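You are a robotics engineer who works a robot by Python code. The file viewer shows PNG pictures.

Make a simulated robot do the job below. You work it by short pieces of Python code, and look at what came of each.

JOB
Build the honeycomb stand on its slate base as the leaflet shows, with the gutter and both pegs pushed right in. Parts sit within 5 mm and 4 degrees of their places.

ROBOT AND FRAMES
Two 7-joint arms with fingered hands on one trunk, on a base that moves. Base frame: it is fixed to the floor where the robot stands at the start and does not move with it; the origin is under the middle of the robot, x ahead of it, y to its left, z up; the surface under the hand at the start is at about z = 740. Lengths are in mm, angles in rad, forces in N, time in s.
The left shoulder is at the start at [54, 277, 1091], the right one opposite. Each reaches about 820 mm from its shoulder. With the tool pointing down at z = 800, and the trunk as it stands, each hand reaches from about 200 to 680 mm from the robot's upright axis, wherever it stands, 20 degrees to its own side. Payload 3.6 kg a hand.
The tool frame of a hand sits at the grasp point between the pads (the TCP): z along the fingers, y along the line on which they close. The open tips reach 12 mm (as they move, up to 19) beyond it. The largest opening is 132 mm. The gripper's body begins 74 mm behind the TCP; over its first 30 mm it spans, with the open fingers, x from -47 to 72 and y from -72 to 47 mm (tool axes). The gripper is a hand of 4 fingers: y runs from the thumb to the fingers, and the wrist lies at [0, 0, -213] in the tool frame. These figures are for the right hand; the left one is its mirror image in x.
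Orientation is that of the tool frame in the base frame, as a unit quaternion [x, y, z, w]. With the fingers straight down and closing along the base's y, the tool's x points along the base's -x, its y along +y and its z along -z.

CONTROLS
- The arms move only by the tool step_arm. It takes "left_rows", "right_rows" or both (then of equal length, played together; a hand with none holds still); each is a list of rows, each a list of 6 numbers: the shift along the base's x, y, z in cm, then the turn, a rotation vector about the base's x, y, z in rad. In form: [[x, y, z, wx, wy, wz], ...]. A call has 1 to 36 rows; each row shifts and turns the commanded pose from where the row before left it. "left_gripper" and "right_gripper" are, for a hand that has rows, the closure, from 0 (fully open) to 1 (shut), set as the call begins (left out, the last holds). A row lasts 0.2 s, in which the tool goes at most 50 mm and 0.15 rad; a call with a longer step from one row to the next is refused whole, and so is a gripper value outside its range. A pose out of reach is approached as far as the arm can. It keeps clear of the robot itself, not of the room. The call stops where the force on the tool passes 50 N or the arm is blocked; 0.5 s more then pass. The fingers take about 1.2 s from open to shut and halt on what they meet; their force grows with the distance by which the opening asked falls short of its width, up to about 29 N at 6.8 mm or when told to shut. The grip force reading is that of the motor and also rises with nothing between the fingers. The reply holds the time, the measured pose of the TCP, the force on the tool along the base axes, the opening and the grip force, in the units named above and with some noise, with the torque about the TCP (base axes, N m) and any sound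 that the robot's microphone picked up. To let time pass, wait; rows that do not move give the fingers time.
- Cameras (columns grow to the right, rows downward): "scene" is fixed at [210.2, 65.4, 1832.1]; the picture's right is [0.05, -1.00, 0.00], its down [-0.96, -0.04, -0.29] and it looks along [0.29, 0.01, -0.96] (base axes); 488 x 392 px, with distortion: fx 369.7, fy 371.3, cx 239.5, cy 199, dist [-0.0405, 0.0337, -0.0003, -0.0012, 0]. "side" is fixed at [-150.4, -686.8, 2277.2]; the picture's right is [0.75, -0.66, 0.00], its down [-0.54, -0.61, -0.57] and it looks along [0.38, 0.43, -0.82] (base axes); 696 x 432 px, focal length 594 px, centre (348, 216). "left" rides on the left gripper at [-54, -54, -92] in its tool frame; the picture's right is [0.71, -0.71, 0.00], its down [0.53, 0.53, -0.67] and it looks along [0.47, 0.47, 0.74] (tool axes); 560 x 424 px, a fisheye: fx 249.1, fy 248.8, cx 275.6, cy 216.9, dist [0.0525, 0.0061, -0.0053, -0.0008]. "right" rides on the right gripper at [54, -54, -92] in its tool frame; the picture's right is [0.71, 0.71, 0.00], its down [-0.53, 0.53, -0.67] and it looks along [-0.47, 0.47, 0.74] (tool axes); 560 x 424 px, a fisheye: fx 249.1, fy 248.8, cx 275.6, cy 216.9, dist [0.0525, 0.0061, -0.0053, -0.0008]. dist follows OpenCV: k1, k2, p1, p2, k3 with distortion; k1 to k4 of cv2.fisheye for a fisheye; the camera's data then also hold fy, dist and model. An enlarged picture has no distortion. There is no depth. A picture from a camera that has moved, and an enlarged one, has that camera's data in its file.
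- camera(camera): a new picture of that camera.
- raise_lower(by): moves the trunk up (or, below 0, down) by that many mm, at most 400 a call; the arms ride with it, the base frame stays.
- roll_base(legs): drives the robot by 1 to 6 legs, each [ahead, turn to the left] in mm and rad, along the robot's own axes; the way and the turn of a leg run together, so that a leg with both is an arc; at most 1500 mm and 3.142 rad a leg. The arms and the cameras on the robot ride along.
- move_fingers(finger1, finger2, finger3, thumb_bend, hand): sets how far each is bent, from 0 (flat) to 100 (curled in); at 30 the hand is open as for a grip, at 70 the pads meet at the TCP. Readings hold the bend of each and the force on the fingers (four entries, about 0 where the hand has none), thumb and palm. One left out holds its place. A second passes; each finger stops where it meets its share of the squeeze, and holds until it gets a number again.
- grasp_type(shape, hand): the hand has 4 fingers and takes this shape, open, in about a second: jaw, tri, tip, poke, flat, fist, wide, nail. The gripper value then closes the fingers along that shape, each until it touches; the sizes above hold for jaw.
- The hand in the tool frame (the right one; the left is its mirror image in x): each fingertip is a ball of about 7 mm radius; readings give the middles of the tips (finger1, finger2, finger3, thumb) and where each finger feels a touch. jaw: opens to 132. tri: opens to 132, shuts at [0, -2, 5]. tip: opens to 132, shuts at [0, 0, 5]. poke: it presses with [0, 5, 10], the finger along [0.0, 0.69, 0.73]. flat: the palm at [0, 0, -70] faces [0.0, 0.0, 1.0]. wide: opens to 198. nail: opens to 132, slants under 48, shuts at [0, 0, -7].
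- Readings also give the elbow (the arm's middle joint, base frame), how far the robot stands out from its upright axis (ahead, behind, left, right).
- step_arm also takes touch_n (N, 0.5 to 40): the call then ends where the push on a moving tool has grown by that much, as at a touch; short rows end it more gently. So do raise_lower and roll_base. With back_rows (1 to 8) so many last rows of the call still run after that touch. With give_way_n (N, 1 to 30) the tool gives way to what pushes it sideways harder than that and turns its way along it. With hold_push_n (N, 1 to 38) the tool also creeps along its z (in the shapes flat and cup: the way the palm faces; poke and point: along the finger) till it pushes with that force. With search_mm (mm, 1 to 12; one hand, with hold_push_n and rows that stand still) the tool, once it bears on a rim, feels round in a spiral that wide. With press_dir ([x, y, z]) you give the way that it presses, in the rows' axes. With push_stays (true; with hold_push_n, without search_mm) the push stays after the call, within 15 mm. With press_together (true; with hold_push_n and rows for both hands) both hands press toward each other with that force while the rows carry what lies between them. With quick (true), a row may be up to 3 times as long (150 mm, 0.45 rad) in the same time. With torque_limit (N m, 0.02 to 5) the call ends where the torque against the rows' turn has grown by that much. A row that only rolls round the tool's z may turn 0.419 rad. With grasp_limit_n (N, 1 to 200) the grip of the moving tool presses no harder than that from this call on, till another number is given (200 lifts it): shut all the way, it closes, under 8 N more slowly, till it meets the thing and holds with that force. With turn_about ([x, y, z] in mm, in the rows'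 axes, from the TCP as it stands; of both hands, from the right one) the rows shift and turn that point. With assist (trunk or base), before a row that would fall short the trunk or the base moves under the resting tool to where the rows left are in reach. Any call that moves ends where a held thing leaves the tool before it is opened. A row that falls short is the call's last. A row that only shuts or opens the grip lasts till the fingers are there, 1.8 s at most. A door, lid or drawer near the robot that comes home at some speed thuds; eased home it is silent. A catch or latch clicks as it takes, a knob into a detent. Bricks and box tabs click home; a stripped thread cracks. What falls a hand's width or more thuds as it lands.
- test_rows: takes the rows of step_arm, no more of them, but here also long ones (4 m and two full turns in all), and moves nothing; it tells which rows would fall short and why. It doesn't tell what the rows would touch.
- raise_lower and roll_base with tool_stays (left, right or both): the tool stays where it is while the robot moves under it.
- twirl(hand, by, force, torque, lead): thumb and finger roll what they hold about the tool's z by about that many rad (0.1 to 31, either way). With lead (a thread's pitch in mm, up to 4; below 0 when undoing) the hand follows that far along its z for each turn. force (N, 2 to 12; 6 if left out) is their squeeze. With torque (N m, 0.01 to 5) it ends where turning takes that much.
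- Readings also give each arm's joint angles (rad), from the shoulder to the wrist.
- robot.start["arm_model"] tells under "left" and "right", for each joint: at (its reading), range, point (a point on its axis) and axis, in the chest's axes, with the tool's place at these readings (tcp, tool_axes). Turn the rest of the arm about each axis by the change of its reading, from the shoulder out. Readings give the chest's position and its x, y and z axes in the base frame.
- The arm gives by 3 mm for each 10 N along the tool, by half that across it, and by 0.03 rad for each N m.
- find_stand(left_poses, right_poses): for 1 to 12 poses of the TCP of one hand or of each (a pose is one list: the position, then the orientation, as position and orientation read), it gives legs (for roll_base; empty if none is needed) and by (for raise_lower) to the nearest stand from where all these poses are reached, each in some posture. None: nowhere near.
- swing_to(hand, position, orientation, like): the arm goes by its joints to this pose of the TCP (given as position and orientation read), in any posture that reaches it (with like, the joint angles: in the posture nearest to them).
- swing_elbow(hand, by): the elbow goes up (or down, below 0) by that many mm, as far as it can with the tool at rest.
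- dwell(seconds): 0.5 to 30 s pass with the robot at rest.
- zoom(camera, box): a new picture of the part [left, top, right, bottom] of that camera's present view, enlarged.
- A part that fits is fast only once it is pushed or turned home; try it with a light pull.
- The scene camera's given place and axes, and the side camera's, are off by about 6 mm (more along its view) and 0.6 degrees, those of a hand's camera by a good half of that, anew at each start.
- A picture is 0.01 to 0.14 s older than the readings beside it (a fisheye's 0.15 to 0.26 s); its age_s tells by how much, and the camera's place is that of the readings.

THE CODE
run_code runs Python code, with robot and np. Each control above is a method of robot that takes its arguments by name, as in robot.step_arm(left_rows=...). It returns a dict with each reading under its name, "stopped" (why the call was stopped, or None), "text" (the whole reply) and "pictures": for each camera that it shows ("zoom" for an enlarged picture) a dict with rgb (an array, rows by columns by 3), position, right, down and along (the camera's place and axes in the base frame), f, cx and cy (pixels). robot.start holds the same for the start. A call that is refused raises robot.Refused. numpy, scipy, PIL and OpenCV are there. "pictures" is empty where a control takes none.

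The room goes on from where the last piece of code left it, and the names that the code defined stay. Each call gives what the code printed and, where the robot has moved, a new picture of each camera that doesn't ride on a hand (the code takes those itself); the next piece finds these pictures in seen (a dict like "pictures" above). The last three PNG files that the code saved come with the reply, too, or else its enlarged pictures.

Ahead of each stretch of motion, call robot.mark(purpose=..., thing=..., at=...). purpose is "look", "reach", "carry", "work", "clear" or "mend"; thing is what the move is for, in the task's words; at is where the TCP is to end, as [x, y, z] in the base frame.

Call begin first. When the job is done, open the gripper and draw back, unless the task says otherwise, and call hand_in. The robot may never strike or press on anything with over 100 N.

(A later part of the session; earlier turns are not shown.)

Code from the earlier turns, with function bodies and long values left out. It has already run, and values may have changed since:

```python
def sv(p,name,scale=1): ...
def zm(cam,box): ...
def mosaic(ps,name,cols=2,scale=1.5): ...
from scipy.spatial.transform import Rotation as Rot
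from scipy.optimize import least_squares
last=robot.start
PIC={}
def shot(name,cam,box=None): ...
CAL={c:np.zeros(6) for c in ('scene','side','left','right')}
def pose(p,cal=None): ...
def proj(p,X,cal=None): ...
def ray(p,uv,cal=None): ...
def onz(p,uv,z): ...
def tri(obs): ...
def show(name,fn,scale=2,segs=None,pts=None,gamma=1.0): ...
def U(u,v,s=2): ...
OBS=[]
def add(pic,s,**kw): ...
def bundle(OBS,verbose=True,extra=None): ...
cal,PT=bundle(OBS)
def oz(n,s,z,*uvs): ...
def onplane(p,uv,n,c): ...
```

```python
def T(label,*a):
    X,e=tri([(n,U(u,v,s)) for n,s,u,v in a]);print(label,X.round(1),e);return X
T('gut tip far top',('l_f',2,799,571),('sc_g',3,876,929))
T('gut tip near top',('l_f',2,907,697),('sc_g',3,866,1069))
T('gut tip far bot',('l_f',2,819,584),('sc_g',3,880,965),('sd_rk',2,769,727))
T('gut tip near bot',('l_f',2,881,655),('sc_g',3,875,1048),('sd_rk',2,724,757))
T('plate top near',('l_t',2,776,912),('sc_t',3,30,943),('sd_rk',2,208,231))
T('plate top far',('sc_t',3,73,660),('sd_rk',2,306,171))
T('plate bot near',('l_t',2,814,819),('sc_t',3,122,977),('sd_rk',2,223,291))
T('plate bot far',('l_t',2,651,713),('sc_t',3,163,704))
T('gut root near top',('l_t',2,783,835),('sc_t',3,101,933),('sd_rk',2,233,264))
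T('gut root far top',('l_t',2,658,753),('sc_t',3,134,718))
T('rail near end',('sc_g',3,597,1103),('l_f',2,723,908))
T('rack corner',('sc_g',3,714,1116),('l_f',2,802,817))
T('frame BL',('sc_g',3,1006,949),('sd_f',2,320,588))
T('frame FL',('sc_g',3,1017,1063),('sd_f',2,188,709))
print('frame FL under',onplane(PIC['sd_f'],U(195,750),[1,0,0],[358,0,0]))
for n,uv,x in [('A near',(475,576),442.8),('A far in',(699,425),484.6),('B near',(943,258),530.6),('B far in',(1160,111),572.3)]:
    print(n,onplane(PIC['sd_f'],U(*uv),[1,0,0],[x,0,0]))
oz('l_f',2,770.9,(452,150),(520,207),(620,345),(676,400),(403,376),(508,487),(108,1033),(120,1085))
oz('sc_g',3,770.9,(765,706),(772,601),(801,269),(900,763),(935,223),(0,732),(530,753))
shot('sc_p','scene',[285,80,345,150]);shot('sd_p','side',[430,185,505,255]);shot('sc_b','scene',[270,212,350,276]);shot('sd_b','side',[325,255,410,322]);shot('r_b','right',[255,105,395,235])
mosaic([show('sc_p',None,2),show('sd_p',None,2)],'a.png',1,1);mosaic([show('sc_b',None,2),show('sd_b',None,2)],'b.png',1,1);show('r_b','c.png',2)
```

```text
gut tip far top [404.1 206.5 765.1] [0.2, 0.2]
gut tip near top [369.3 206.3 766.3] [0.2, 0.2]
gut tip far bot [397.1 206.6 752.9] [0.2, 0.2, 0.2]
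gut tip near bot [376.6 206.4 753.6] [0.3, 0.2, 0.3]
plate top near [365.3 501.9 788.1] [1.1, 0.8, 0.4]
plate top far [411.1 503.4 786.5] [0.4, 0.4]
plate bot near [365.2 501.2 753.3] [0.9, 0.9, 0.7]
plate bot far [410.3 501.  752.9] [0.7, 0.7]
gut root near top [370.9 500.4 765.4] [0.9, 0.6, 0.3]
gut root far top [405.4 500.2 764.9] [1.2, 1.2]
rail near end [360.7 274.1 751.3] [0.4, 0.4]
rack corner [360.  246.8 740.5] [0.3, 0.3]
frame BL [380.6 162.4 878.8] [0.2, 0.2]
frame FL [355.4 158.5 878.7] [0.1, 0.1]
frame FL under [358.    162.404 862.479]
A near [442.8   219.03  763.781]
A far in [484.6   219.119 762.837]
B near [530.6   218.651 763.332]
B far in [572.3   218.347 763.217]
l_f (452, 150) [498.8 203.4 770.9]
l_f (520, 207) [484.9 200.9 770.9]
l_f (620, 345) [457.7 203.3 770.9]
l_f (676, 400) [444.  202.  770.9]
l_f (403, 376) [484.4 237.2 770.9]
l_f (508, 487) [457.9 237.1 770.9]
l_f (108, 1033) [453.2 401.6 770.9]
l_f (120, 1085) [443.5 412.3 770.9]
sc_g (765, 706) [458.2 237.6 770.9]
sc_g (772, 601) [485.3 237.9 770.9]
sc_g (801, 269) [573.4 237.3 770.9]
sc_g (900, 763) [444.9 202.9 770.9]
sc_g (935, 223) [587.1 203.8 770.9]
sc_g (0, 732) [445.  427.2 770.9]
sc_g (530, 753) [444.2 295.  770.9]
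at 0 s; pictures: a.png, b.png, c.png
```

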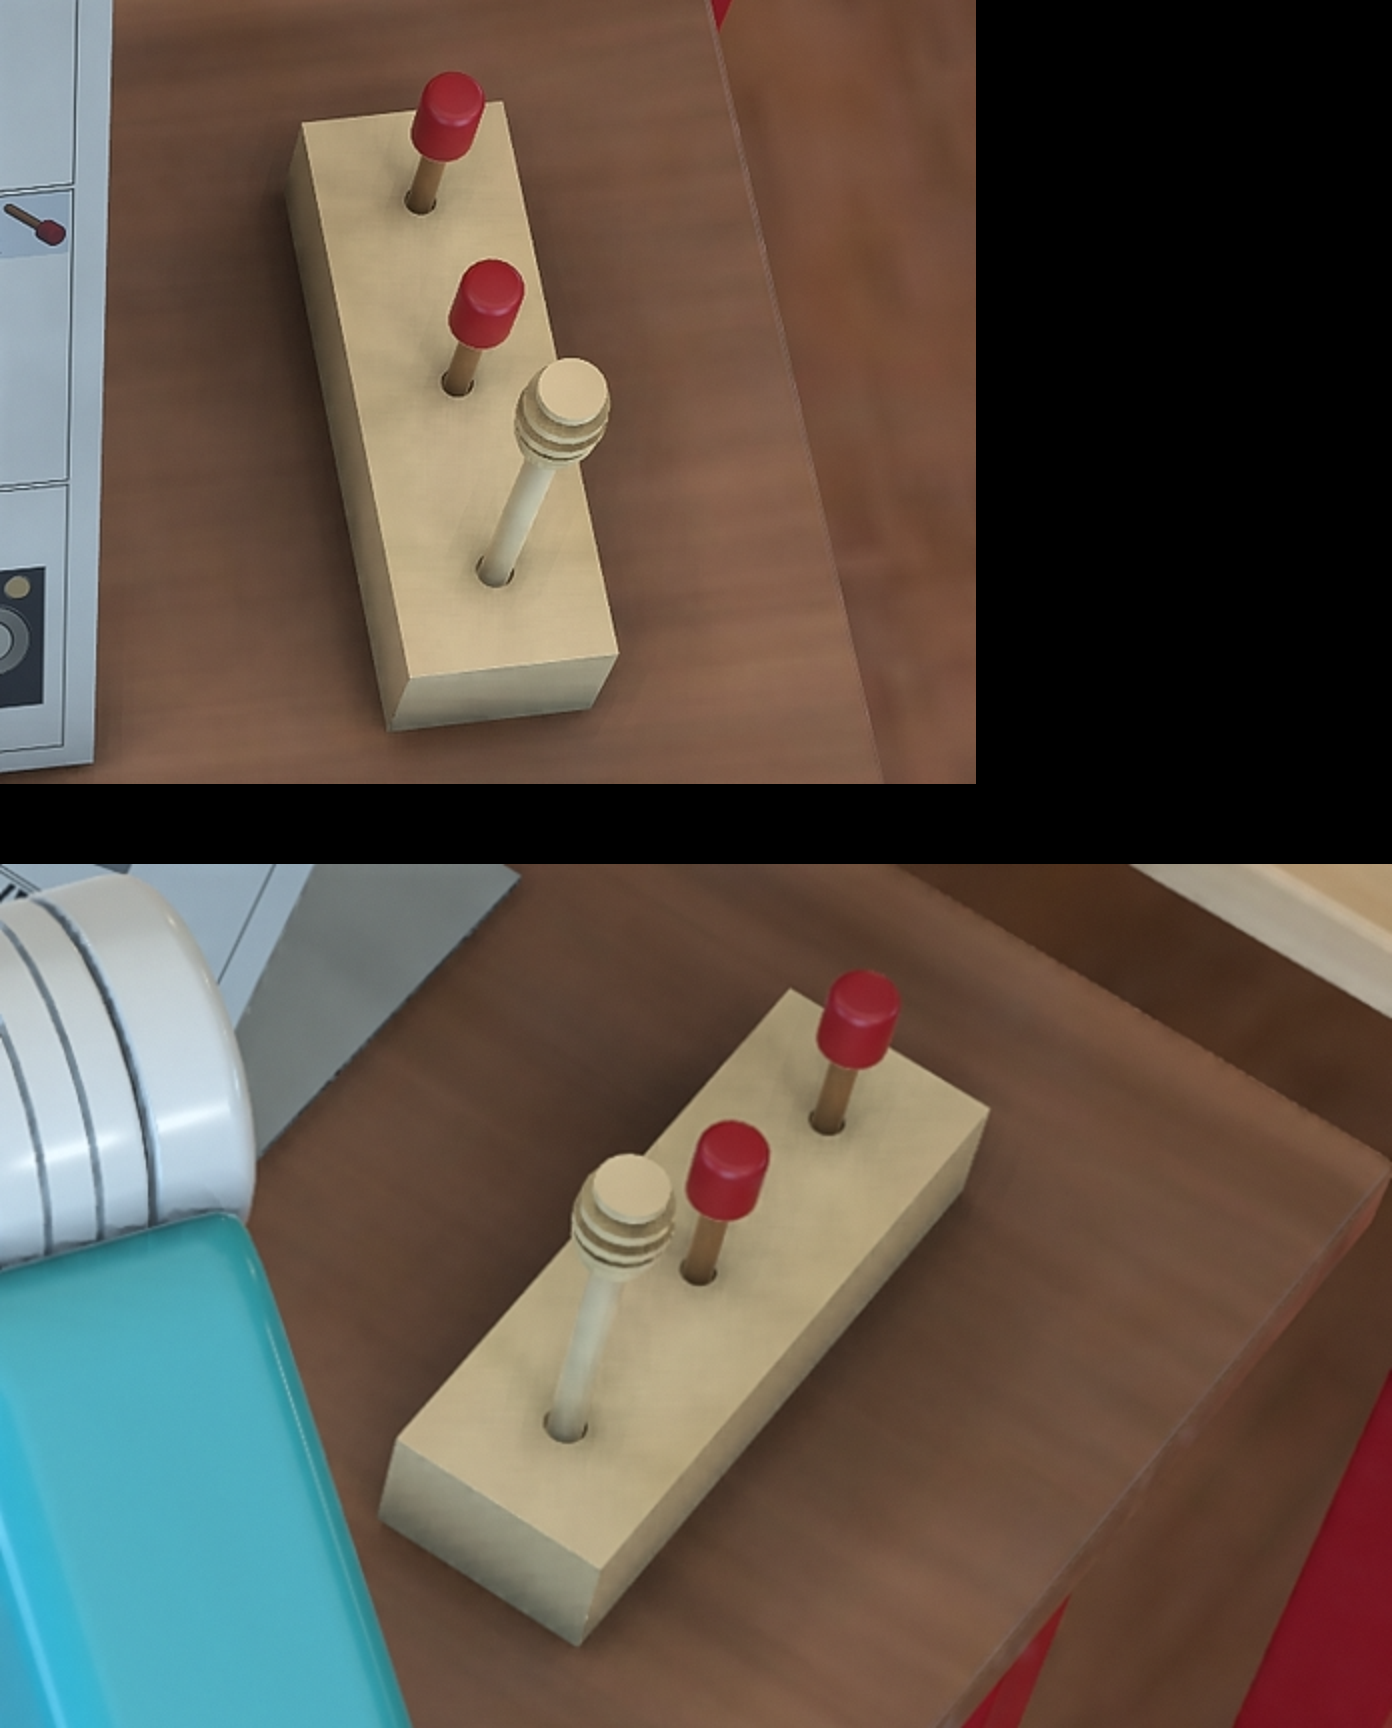

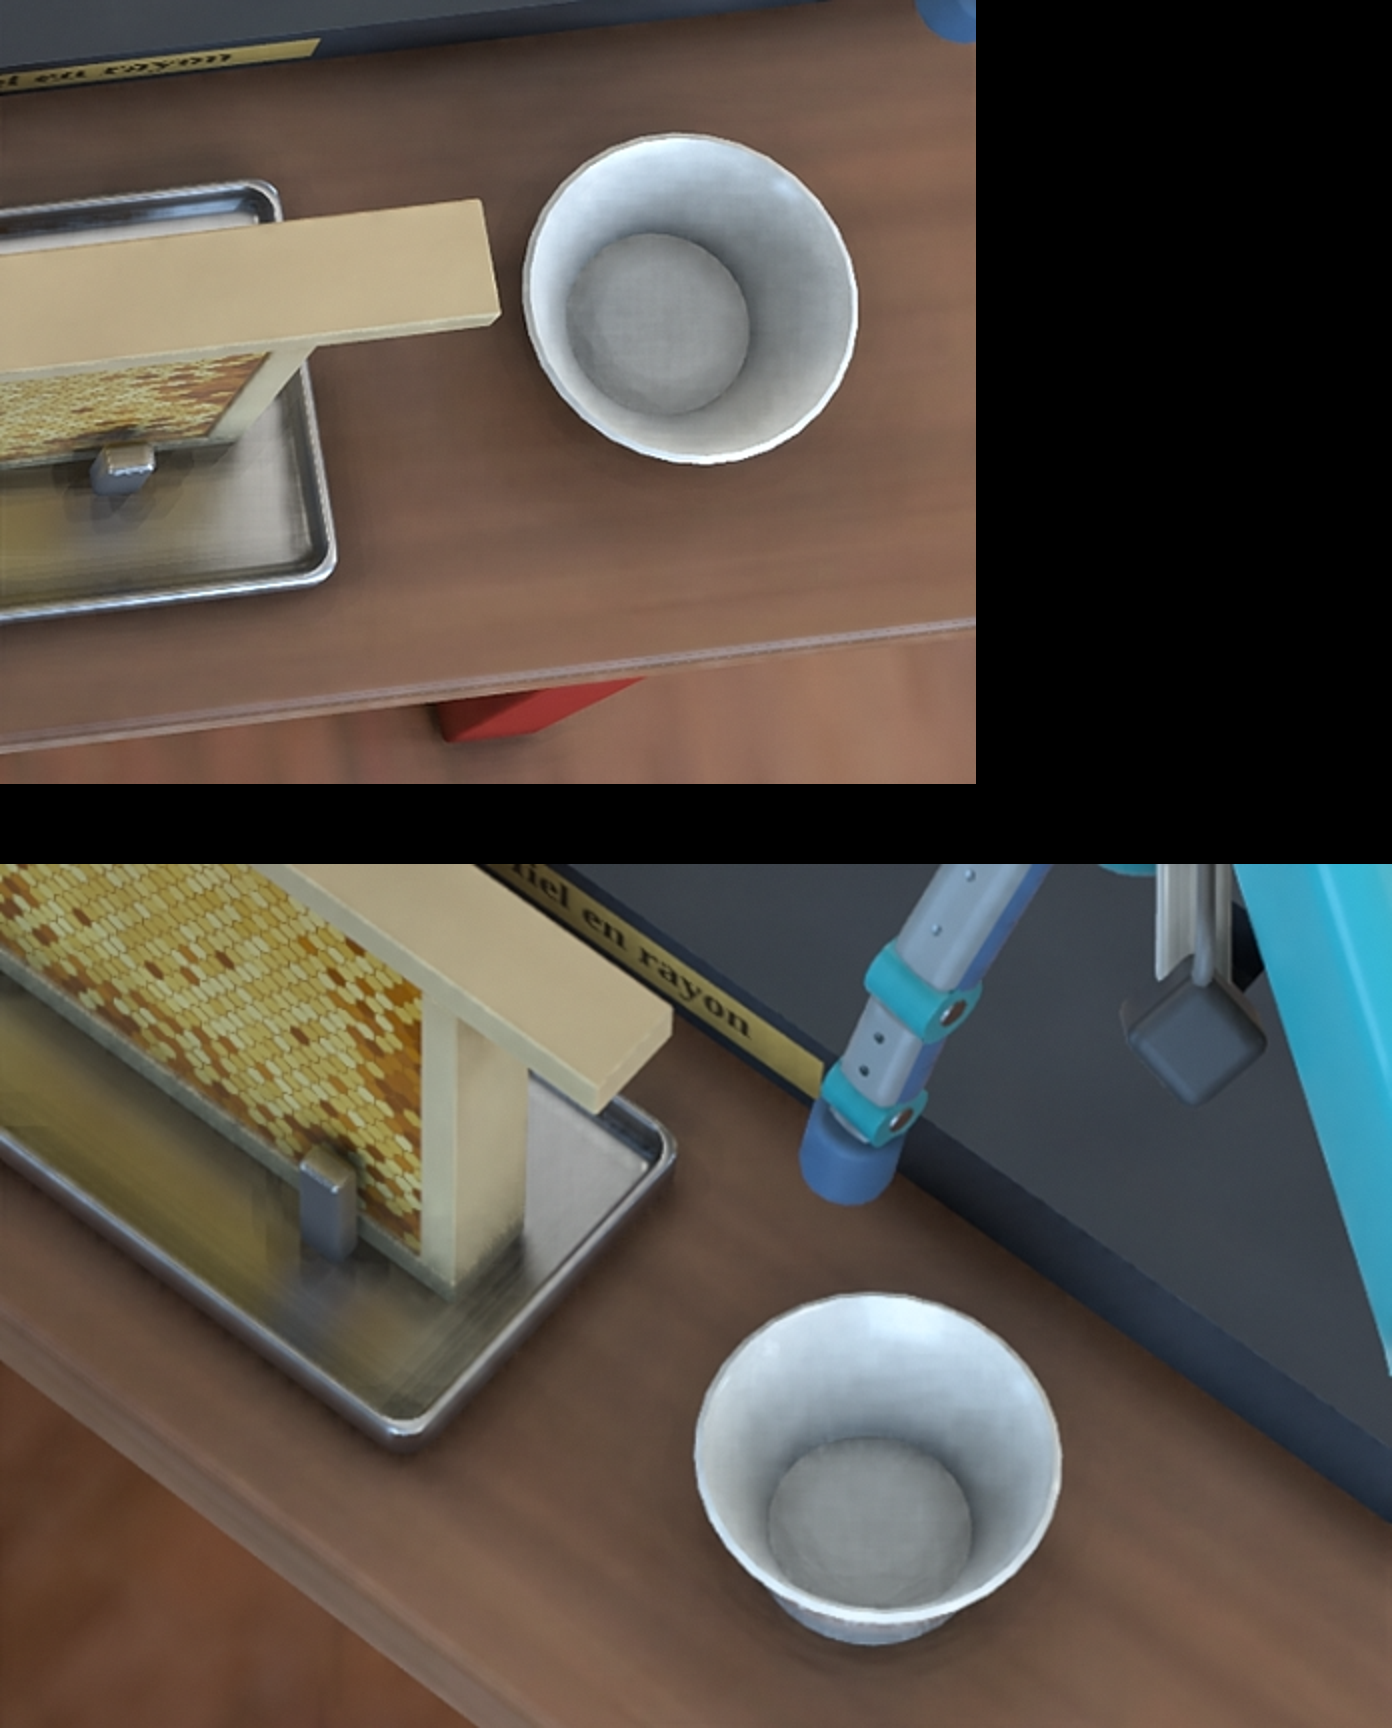

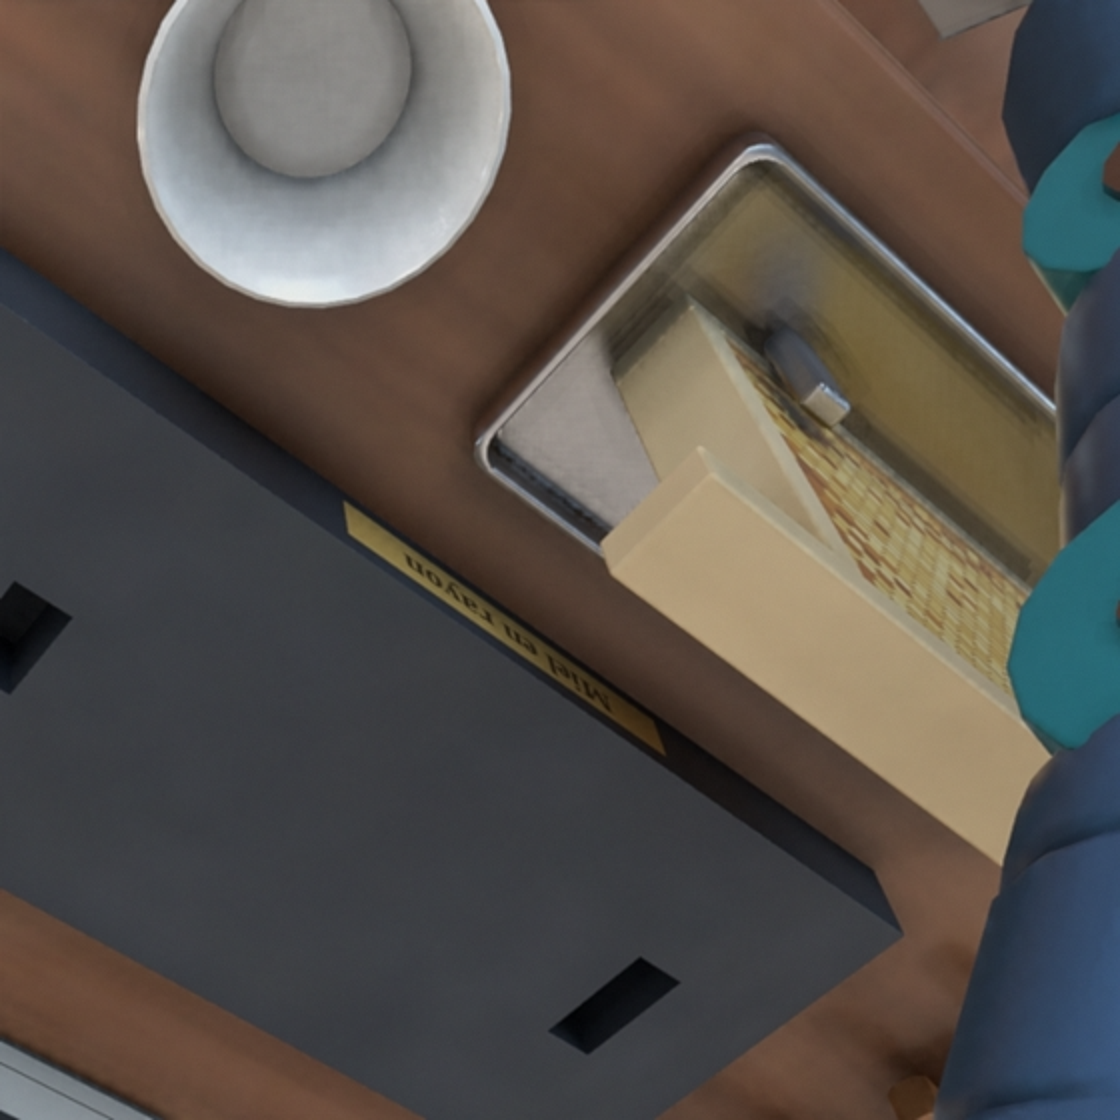

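```python
o=864
T('blk FL',('sc_p',2,409,678),('sd_p',2,398,1438-o));T('blk FR',('sc_p',2,619,653),('sd_p',2,601,1568-o));T('blk BL',('sc_p',2,302,123),('sd_p',2,791,989-o));T('blk BR',('sc_p',2,503,101),('sd_p',2,991,1108-o))
T('blk FRb',('sc_p',2,590,708),('sd_p',2,580,1647-o))
T('dip hole',('sc_p',2,495,571),('sd_p',2,566,1425-o));T('dip top',('sc_p',2,573,390),('sd_p',2,632,1186-o))
T('p1 hole',('sc_p',2,458,383),('sd_p',2,699,1271-o));T('p1 top',('sc_p',2,492,288),('sd_p',2,733,1149-o))
T('p2 hole',('sc_p',2,421,201),('sd_p',2,827,1121-o));T('p2 top',('sc_p',2,453,100),('sd_p',2,865,998-o))
b=T('bowl rim',('sc_b',2,691,298),('sd_b',2,879,1458-o),('r_sl',2,608,279))
T('bowl in',('sc_b',2,658,323),('r_sl',2,602,257))
oz('sc_b',2,b[2],(524,290),(858,305));oz('sd_b',2,742,(775,1590-o),(870,1644-o))
T('fr FR top',('sc_b',2,501,315),('sd_b',2,599,1088-o),('r_b',2,714,472));T('fr FR under',('sd_b',2,596,1114-o),('r_b',2,700,448))
T('fr side top',('sd_b',2,457,1015-o),('sc_b',2,317,346));T('fr side bot',('sd_b',2,451,1287-o),('r_b',2,692,303))
T('post top',('sd_b',2,327,1168-o),('r_b',2,826,404),('sc_b',2,130,459))
oz('sc_sl',3,766.7,(1153,545),(1336,548),(1244,459),(1250,633),(1279,369),(1311,369))
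shot('sc_all','scene',[100,30,400,290]);shot('sd_all','side',[280,50,520,260])
show('sc_all','a.png',2.5);show('sd_all','b.png',2)
```

```text
blk FL [ 726.8 -136.3  770.8] [0.3, 0.3]
blk FR [ 735.9 -195.4  771.8] [0.1, 0.1]
blk BL [ 904.  -108.   771.2] [0.0, 0.0]
blk BR [ 913.1 -167.2  771.9] [0.1, 0.1]
blk FRb [ 736.5 -195.5  734.7] [0.3, 0.3]
dip hole [ 760.6 -161.2  771.3] [0.2, 0.2]
dip top [ 760.7 -161.1  873. ] [0.1, 0.1]
p1 hole [ 819.8 -151.9  771.6] [0.1, 0.1]
p1 top [ 819.8 -151.4  823.4] [0.1, 0.1]
p2 hole [ 878.7 -142.4  772. ] [0.0, 0.0]
p2 top [ 879.1 -142.   823.1] [0.1, 0.1]
bowl rim [ 423.3 -184.6  774.2] [0.6, 0.8, 1.4]
bowl in [ 423.7 -183.9  740.1] [0.3, 0.3]
sc_b (524, 290) [ 424.3 -144.3  774.2]
sc_b (858, 305) [ 423.4 -224.   774.2]
sd_b (775, 726) [ 397.2 -181.7  742. ]
sd_b (870, 780) [ 404.  -204.9  742. ]
fr FR top [ 397.6 -118.4  881.3] [0.4, 0.7, 0.4]
fr FR under [ 397.4 -118.9  871.8] [0.6, 0.6]
fr side top [392.  -80.7 868.4] [0.3, 0.3]
fr side bot [391.3 -80.8 747.9] [0.0, 0.0]
post top [380.7 -50.4 774.3] [0.3, 0.1, 0.2]
sc_sl (1153, 545) [ 580.8 -180.3  766.7]
sc_sl (1336, 548) [ 581.8 -237.3  766.7]
sc_sl (1244, 459) [ 610.4 -209.7  766.7]
sc_sl (1250, 633) [ 553.1 -209.4  766.7]
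sc_sl (1279, 369) [ 641.1 -222.   766.7]
sc_sl (1311, 369) [ 641.4 -232.1  766.7]
at 0 s; pictures: a.png, b.png
```

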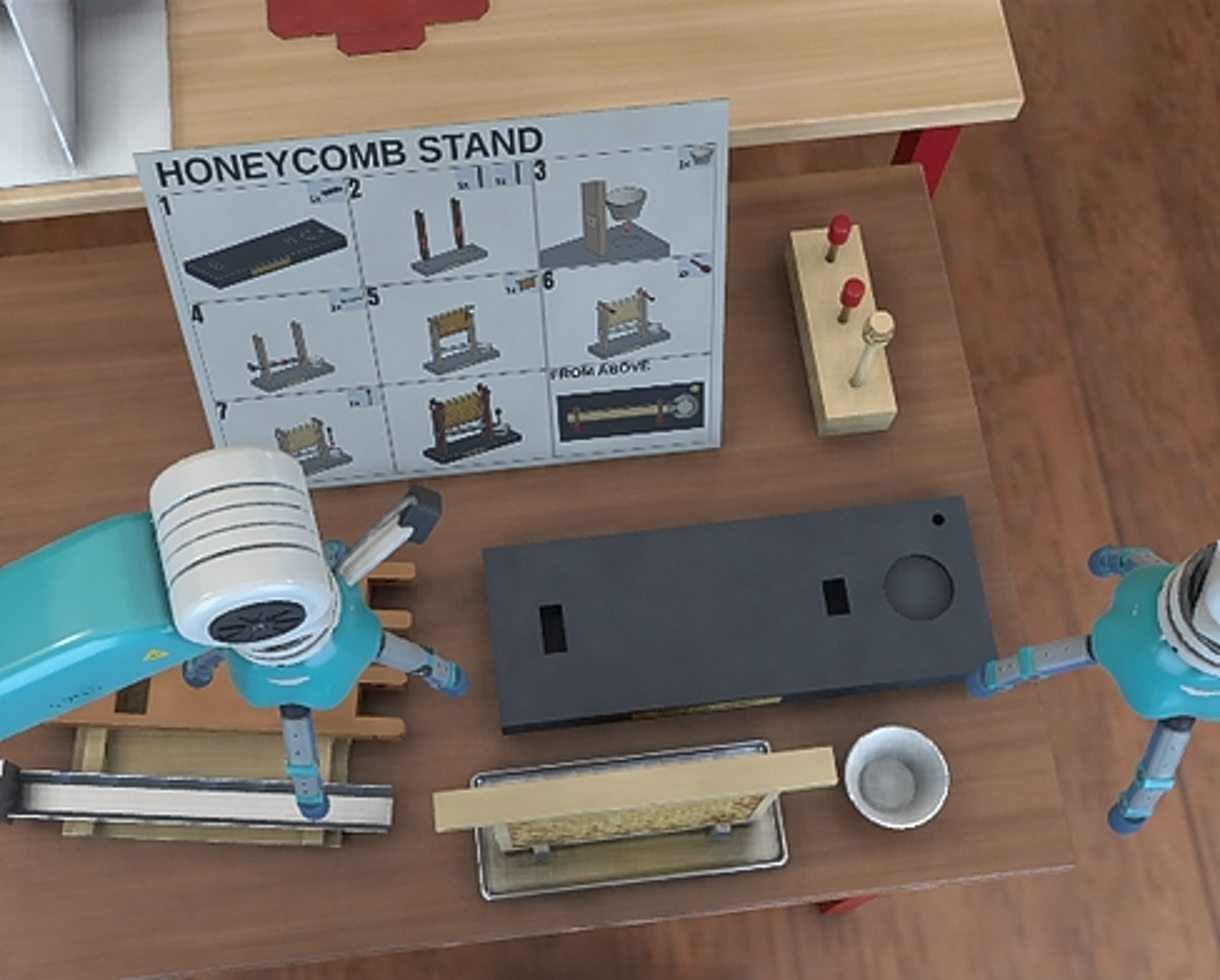

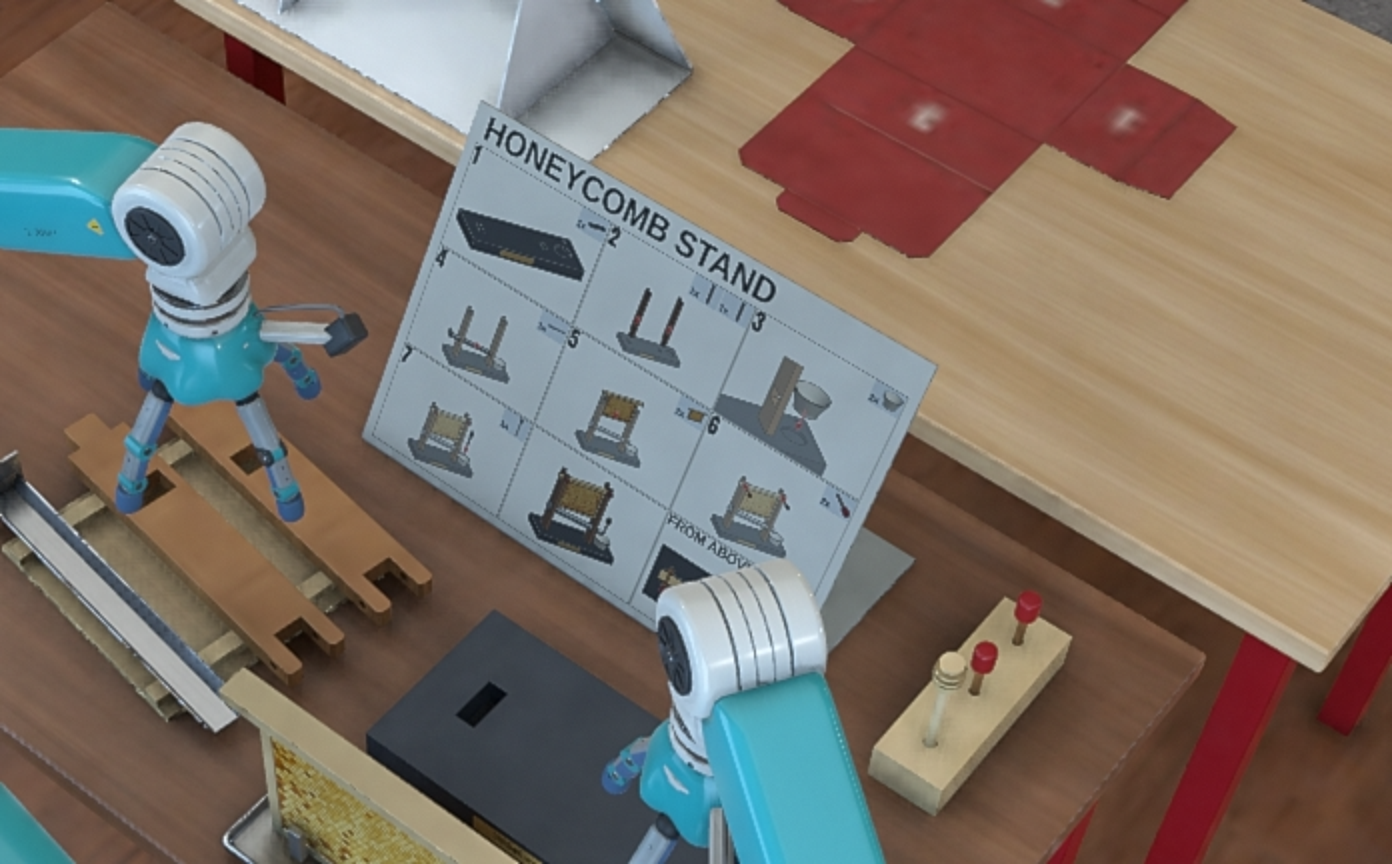

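```python
T('leaf TL',('sc_all',2.5,134,153),('sd_all',2,481,100));T('leaf TR',('sc_all',2.5,729,99),('sd_all',2,938,366))
T('leaf BL',('l_rk',2,268,481),('sd_rk',2,1031,141));T('leaf BR',('sc_sl',3,728,183),('r_sl',2,379,813))
oz('sc_all',2.5,738,(1073,867),(919,165),(200,962))
psi=np.radians(8.68); ex=np.array([np.cos(psi),np.sin(psi),0]); ey=np.array([-np.sin(psi),np.cos(psi),0]); ez=np.array([0,0,1.])
ML=np.array([536.3,86.1,766.7]); MR=np.array([571.25,-141.6,766.7])
R0=Rot.from_quat([0,1,0,0])
def RZ(d): return Rot.from_rotvec([0,0,np.radians(d)])
def RX(d): return Rot.from_rotvec([np.radians(d),0,0])
def RY(d): return Rot.from_rotvec([0,np.radians(d),0])
S=RZ(np.degrees(psi))
def PZ(p,R): return [float(v) for v in p]+[float(v) for v in R.as_quat()]
Rg=RZ(45)*R0; Rup=S*RX(-90)*Rg
tests={'pickA':([472,350,773],Rg),'pickB':([559,350,773],Rg),'putA':(MR+ey*10+ez*134,Rup),'putB':(ML+ey*10+ez*134,Rup),'putA hi':(MR+ey*10+ez*200,Rup)}
for k,(p,R) in tests.items():
    r=robot.find_stand(left_poses=[PZ(p,R)]);print(k,r['text'])
r=robot.find_stand(left_poses=[PZ(*v) for v in tests.values()]);print(r)
tr={'bowl':([423,-184,775],RZ(45)*R0),'bowlput':([581,-209,803],S*RZ(45)*R0),'p1':([820,-151,820],R0),'p2':([879,-142,820],R0),'dip':([761,-161,865],R0),'dipput':([641,-227,890],R0),
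'pegR':(MR-ex*45+ez*265,S*RY(-90)*R0),'pegL':(ML-ex*45+ez*265,S*RY(-90)*R0),'p2t':([879,-142,812],RY(-45)*R0),'p2h':([879,-142,812],RY(-75)*R0)}
for k,(p,R) in tr.items():
    r=robot.find_stand(right_poses=[PZ(p,R)]);print(k,r['text'])
```

```text
leaf TL [ 799.2  385.2 1003.2] [0.5, 0.5]
leaf TR [861.8 -28.4 999.2] [0.0, 0.0]
leaf BL [651.6 366.4 738.5] [0.3, 0.3]
leaf BR [712.  -50.4 739.6] [0.5, 0.5]
sc_all (1073, 867) [ 364.  -328.2  738. ]
sc_all (919, 165) [1000.4 -231.4  738. ]
sc_all (200, 962) [268.  348.2 738. ]
pickA legs: []
by: 0.0
pickB legs: [[75.0, 0.0]]
by: 0.0
putA legs: [[0.0, -0.785], [106.1, 0.0], [0.0, 0.785]]
by: 0.0
putB legs: []
by: -100.0
putA hi legs: [[75.0, 0.0]]
by: 0.0
{'stopped': None, 'text': 'legs: [[0.0, -0.785], [106.1, 0.0], [0.0, 0.785]]\nby: 0.0', 'legs': [[0.0, -0.785], [106.1, 0.0], [0.0, 0.785]], 'by': 0.0, 'pictures': {}}
bowl legs: []
by: 0.0
bowlput legs: [[75.0, 0.0]]
by: 0.0
p1 legs: [[225.0, 0.0], [0.0, 0.262]]
by: 0.0
p2 legs: [[0.0, -0.785], [212.1, 0.0], [0.0, 1.833]]
by: 0.0
dip legs: [[0.0, 0.464], [167.7, 0.0], [0.0, -0.202]]
by: -100.0
dipput legs: [[150.0, 0.0]]
by: 0.0
pegR legs: []
by: 0.0
pegL legs: []
by: 0.0
p2t legs: [[225.0, 0.0]]
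by: 0.0
p2h legs: [[0.0, 0.464], [167.7, 0.0], [0.0, -0.464]]
by: -100.0
at 0 s; pictures: scene, side
```

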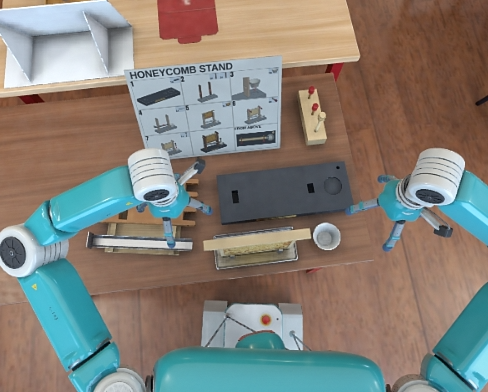

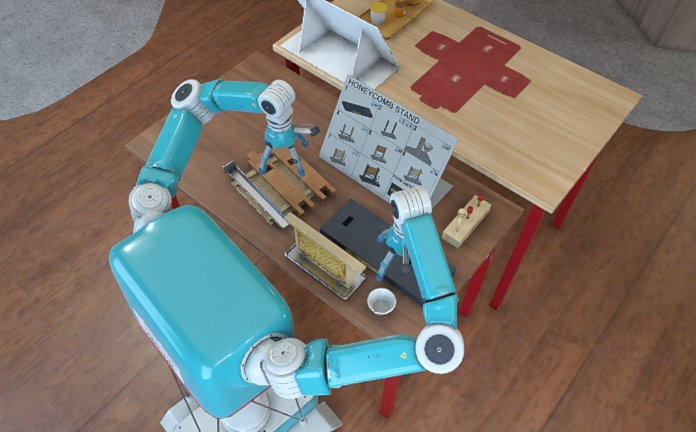

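```python
AM=robot.start['arm_model']
def chest(r): return np.array(r['chest position'],float), np.array(r['chest axes'],float).T
def fk(h,q,ch):
    m=AM[h];R=np.eye(3);t=np.zeros(3);pts=[];axs=[]
    for i in range(7):
        a=np.array(m['axis'][i]);a=a/np.linalg.norm(a);p=np.array(m['point'][i])
        pts.append(R@p+t);axs.append(R@a)
        Ri=Rot.from_rotvec(a*(q[i]-m['at'][i])).as_matrix()
        t=R@(p-Ri@p)+t;R=R@Ri
    c,C=ch
    return C@(R@np.array(m['tcp'])+t)+c, C@R@np.array(m['tool_axes']).T, np.array(pts)@C.T+c, np.array(axs)@C.T
for h in('left','right'):
    p,R,pts,ax=fk(h,last[h+'_joint angles'],chest(last));print(p,last[h+'_position']);print(pts)
    print(np.linalg.norm(np.diff(pts,axis=0),axis=1),np.linalg.norm(pts[3]-pts[1]),np.linalg.norm(pts[5]-pts[3]))
def ik(h,p,R,q0,ch,it=60):
    q=np.array(q0,float);lo,hi=np.array(AM[h]['range']).T;Rm=R.as_matrix()
    for k in range(it):
        P,Rc,pts,ax=fk(h,q,ch)
        e=np.r_[(np.asarray(p)-P)/200,Rot.from_matrix(Rm@Rc.T).as_rotvec()]
        if np.linalg.norm(e)<1e-4: break
        J=np.vstack([np.cross(ax,P-pts).T/200,ax.T])
        W=np.ones(7)
        for _ in range(3):
            Jw=J*W;dq=W*(Jw.T@np.linalg.solve(Jw@Jw.T+1e-3*np.eye(6),e))
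            bad=((q+dq>hi)|(q+dq<lo))&(W>0)&((q>hi-1e-6)|(q<lo+1e-6))
            if not bad.any():break
            W[bad]=0
        dq*=min(1,.3/np.abs(dq).max());q=np.clip(q+dq,lo,hi)
    return q,np.linalg.norm(e[:3])*200,np.linalg.norm(e[3:]),pts
c,C=chest(last)
for dx in (0,100):
  for k,(p,R) in tests.items():
    q,e1,e2,pts=ik('left',p,R,last['left_joint angles'],(c+[dx,0,0],C));print(dx,k,q.round(2),round(e1,1),round(e2,3),pts[3].round(),pts[5].round())
shot('sc_base','scene',[170,255,370,392]);shot('sd_base','side',[100,190,440,432]);shot('r_base','right',[280,0,560,200])
show('sc_base','a.png',2);show('sd_base','b.png',2);show('r_base','c.png',2)
```

```text
[ 415.11   208.033 1062.254] [414.4, 207.8, 1059.8]
[[  33.757  214.4   1073.997]
 [  55.049  276.403 1092.071]
 [ 126.974  334.457 1106.51 ]
 [ 309.553  448.594 1153.35 ]
 [ 360.673  379.656 1197.683]
 [ 415.137  208.224 1275.186]
 [ 415.142  208.101 1220.174]]
[ 68.003  93.552 220.355  96.597 195.862  55.013] 313.33254532147697 289.4293900000047
[ 418.892 -240.068 1087.282] [419.9, -239.3, 1084.6]
[[  33.757 -214.8   1073.997]
 [  54.994 -276.596 1092.8  ]
 [ 121.972 -339.321 1111.437]
 [ 293.287 -465.278 1168.987]
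 [ 349.657 -403.053 1216.965]
 [ 418.82  -239.801 1300.221]
 [ 418.825 -239.944 1245.209]]
[ 67.995  93.637 220.286  96.703 195.873  55.013] 313.3509877451531 289.51817764534
0 pickA [ 0.97  1.15 -1.02  1.71 -1.76  1.45 -0.04] 0.0 0.0 [ 242.  522. 1025.] [472. 350. 986.]
0 pickB [ 1.11  0.93 -1.03  1.25 -1.77  1.49 -0.27] 0.0 0.0 [ 295.  465. 1016.] [559. 350. 986.]
0 putA [ 0.96  0.07 -0.53  0.98 -1.15  0.77 -0.63] 0.0 0.0 [300. 244. 895.] [538.  79. 901.]
0 putB [ 0.66  0.6  -0.46  1.44 -0.9   0.94 -0.59] 0.0 0.0 [239. 424. 876.] [503. 306. 901.]
0 putA hi [ 1.03  0.15 -0.57  1.13 -1.21  0.71 -0.39] 0.0 0.0 [317. 260. 917.] [538.  79. 967.]
100 pickA [ 0.83  1.37 -1.    2.13 -1.78  1.38  0.16] 0.0 0.0 [ 284.  561. 1048.] [472. 350. 986.]
100 pickB [ 0.96  1.18 -1.01  1.77 -1.76  1.44 -0.01] 0.0 0.0 [ 334.  528. 1028.] [559. 350. 986.]
100 putA [ 0.76  0.24 -0.76  1.53 -1.38  0.5  -0.25] 0.0 0.0 [364. 305. 852.] [538.  79. 901.]
100 putB [ 0.42  0.74 -0.47  1.88 -0.96  0.75 -0.48] 0.0 0.0 [269. 472. 861.] [503. 306. 901.]
100 putA hi [ 0.9   0.32 -0.79  1.64 -1.52  0.45  0.08] 0.0 0.0 [396. 319. 890.] [538.  79. 967.]
at 0 s; pictures: a.png, b.png, c.png
```

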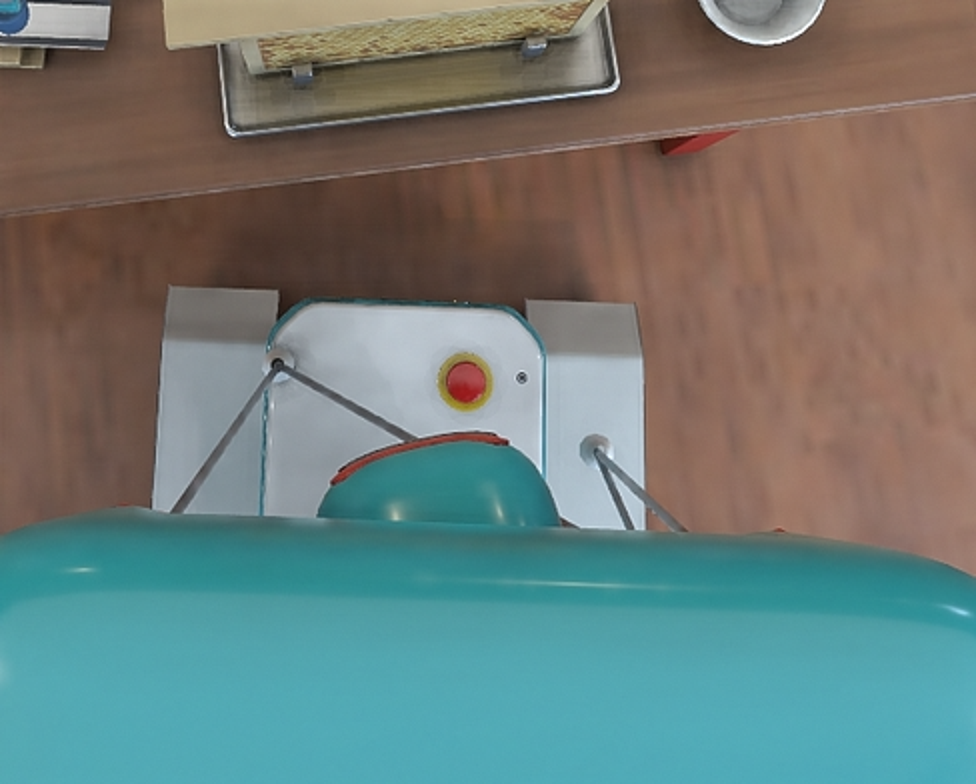

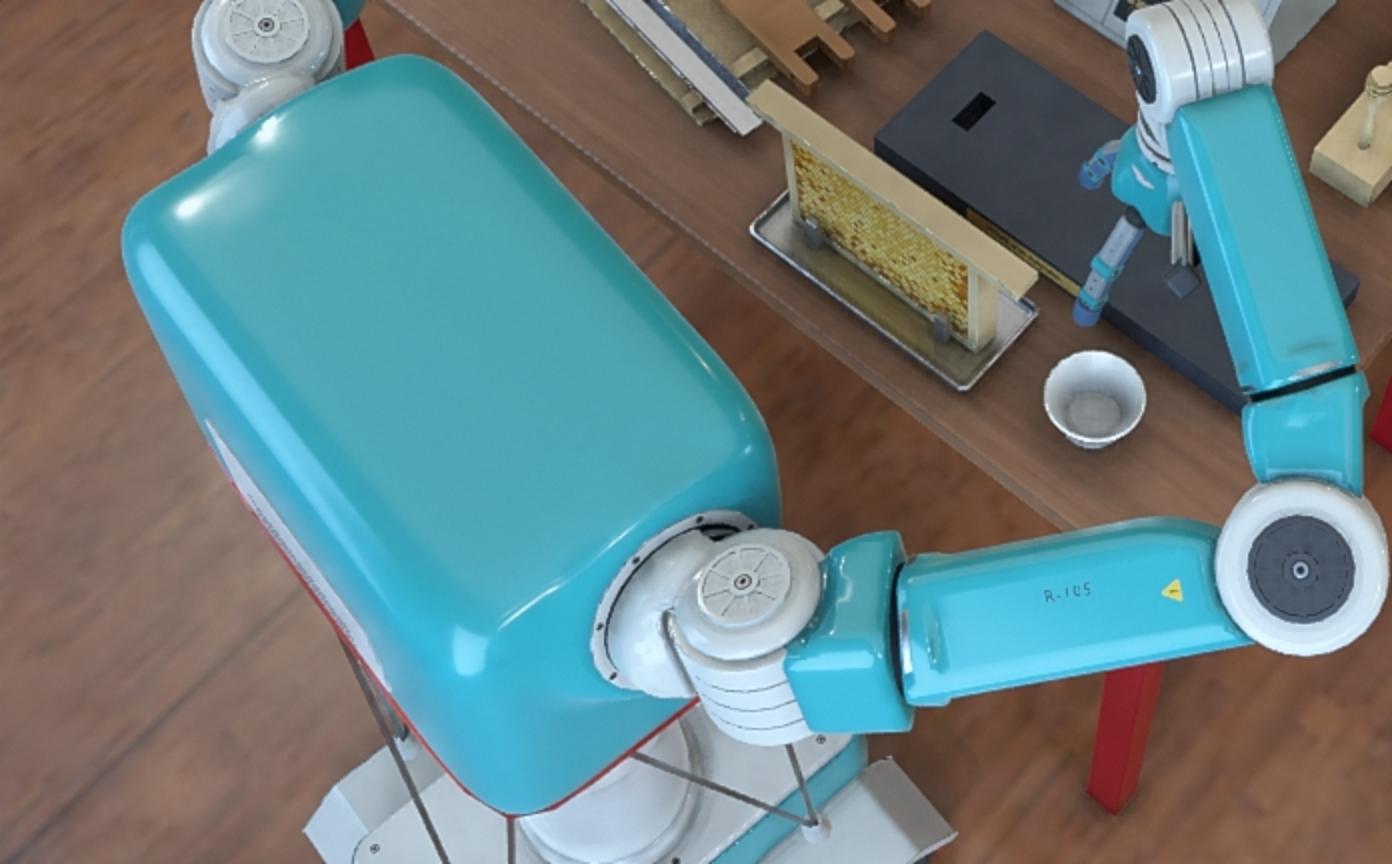

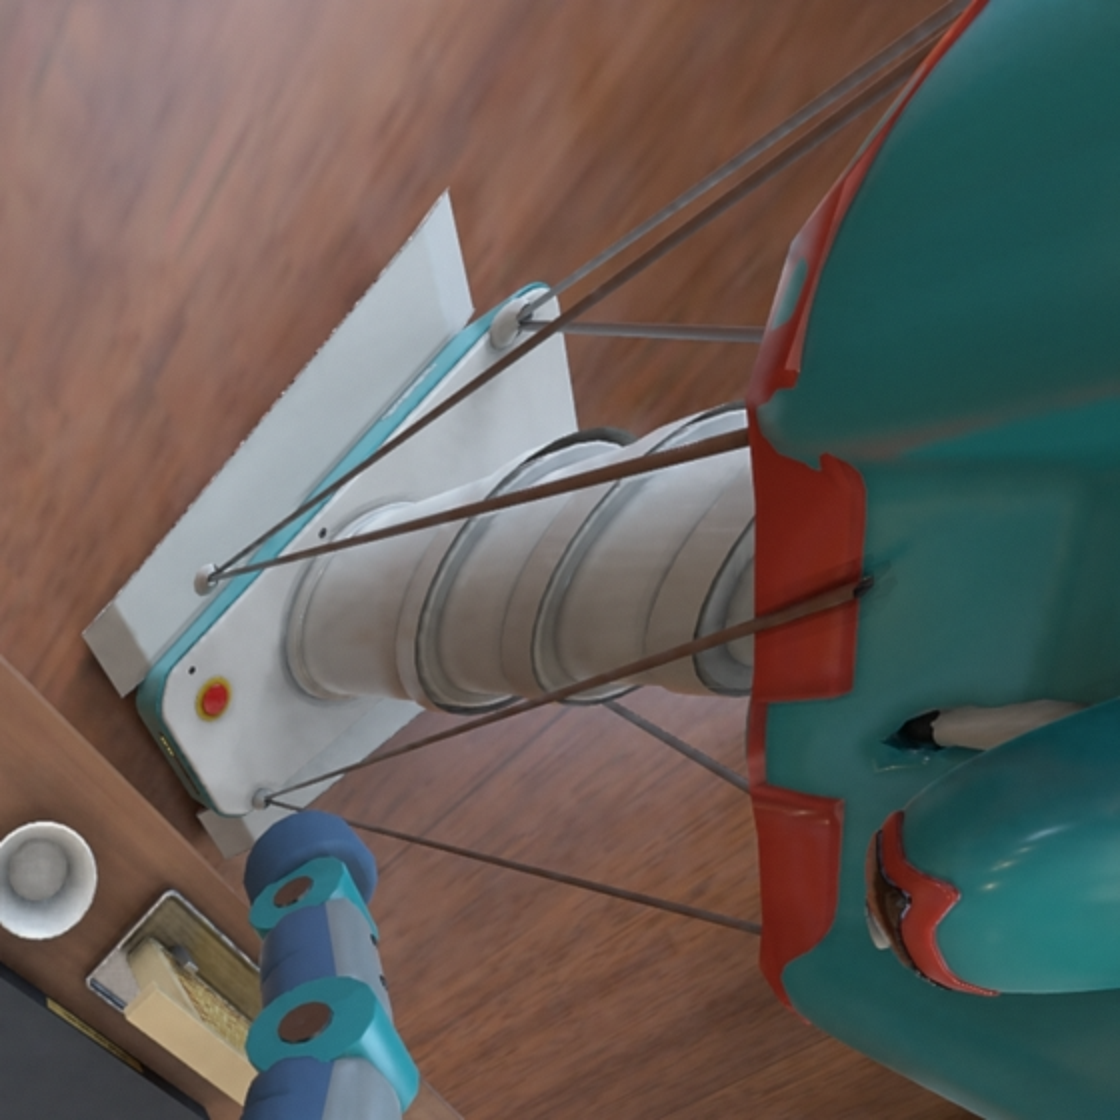

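```python
T('anchor FL',('sc_base',2,277,364),('r_base',2,260,798))
T('anchor R',('sc_base',2,596,449),('r_base',2,206,578),('sd_base',2,815,826))
T('estop',('sc_base',2,465,381),('r_base',2,213,697))
T('track FR',('sc_base',2,636,303),('r_base',2,82,634),('sd_base',2,957,834))
oz('sd_base',2,0,(1087,793),(1115,813),(1138,793))
oz('sc_base',2,0,(665,153),(690,151))
shot('l_base','left',[340,40,560,300]);show('l_base','a.png',2)
shot('r_base2','right',[400,40,560,260]);show('r_base2','b.png',2)
```

```text
anchor FL [181.8 112.1 224.9] [1.6, 1.6]
anchor R [ 123.  -159.3  238.8] [2.1, 3.1, 2.1]
estop [173.1 -49.4 227.7] [2.2, 2.2]
track FR [ 245.9 -219.    84.5] [1.1, 1.3, 0.3]
sd_base (1087, 793) [ 393.4 -260.1    0. ]
sd_base (1115, 813) [ 401.2 -295.1    0. ]
sd_base (1138, 793) [ 434.1 -296.1   -0. ]
sc_base (665, 153) [ 395.4 -263.2    0. ]
sc_base (690, 151) [ 398.2 -288.5    0. ]
at 0 s; pictures: a.png, b.png
```

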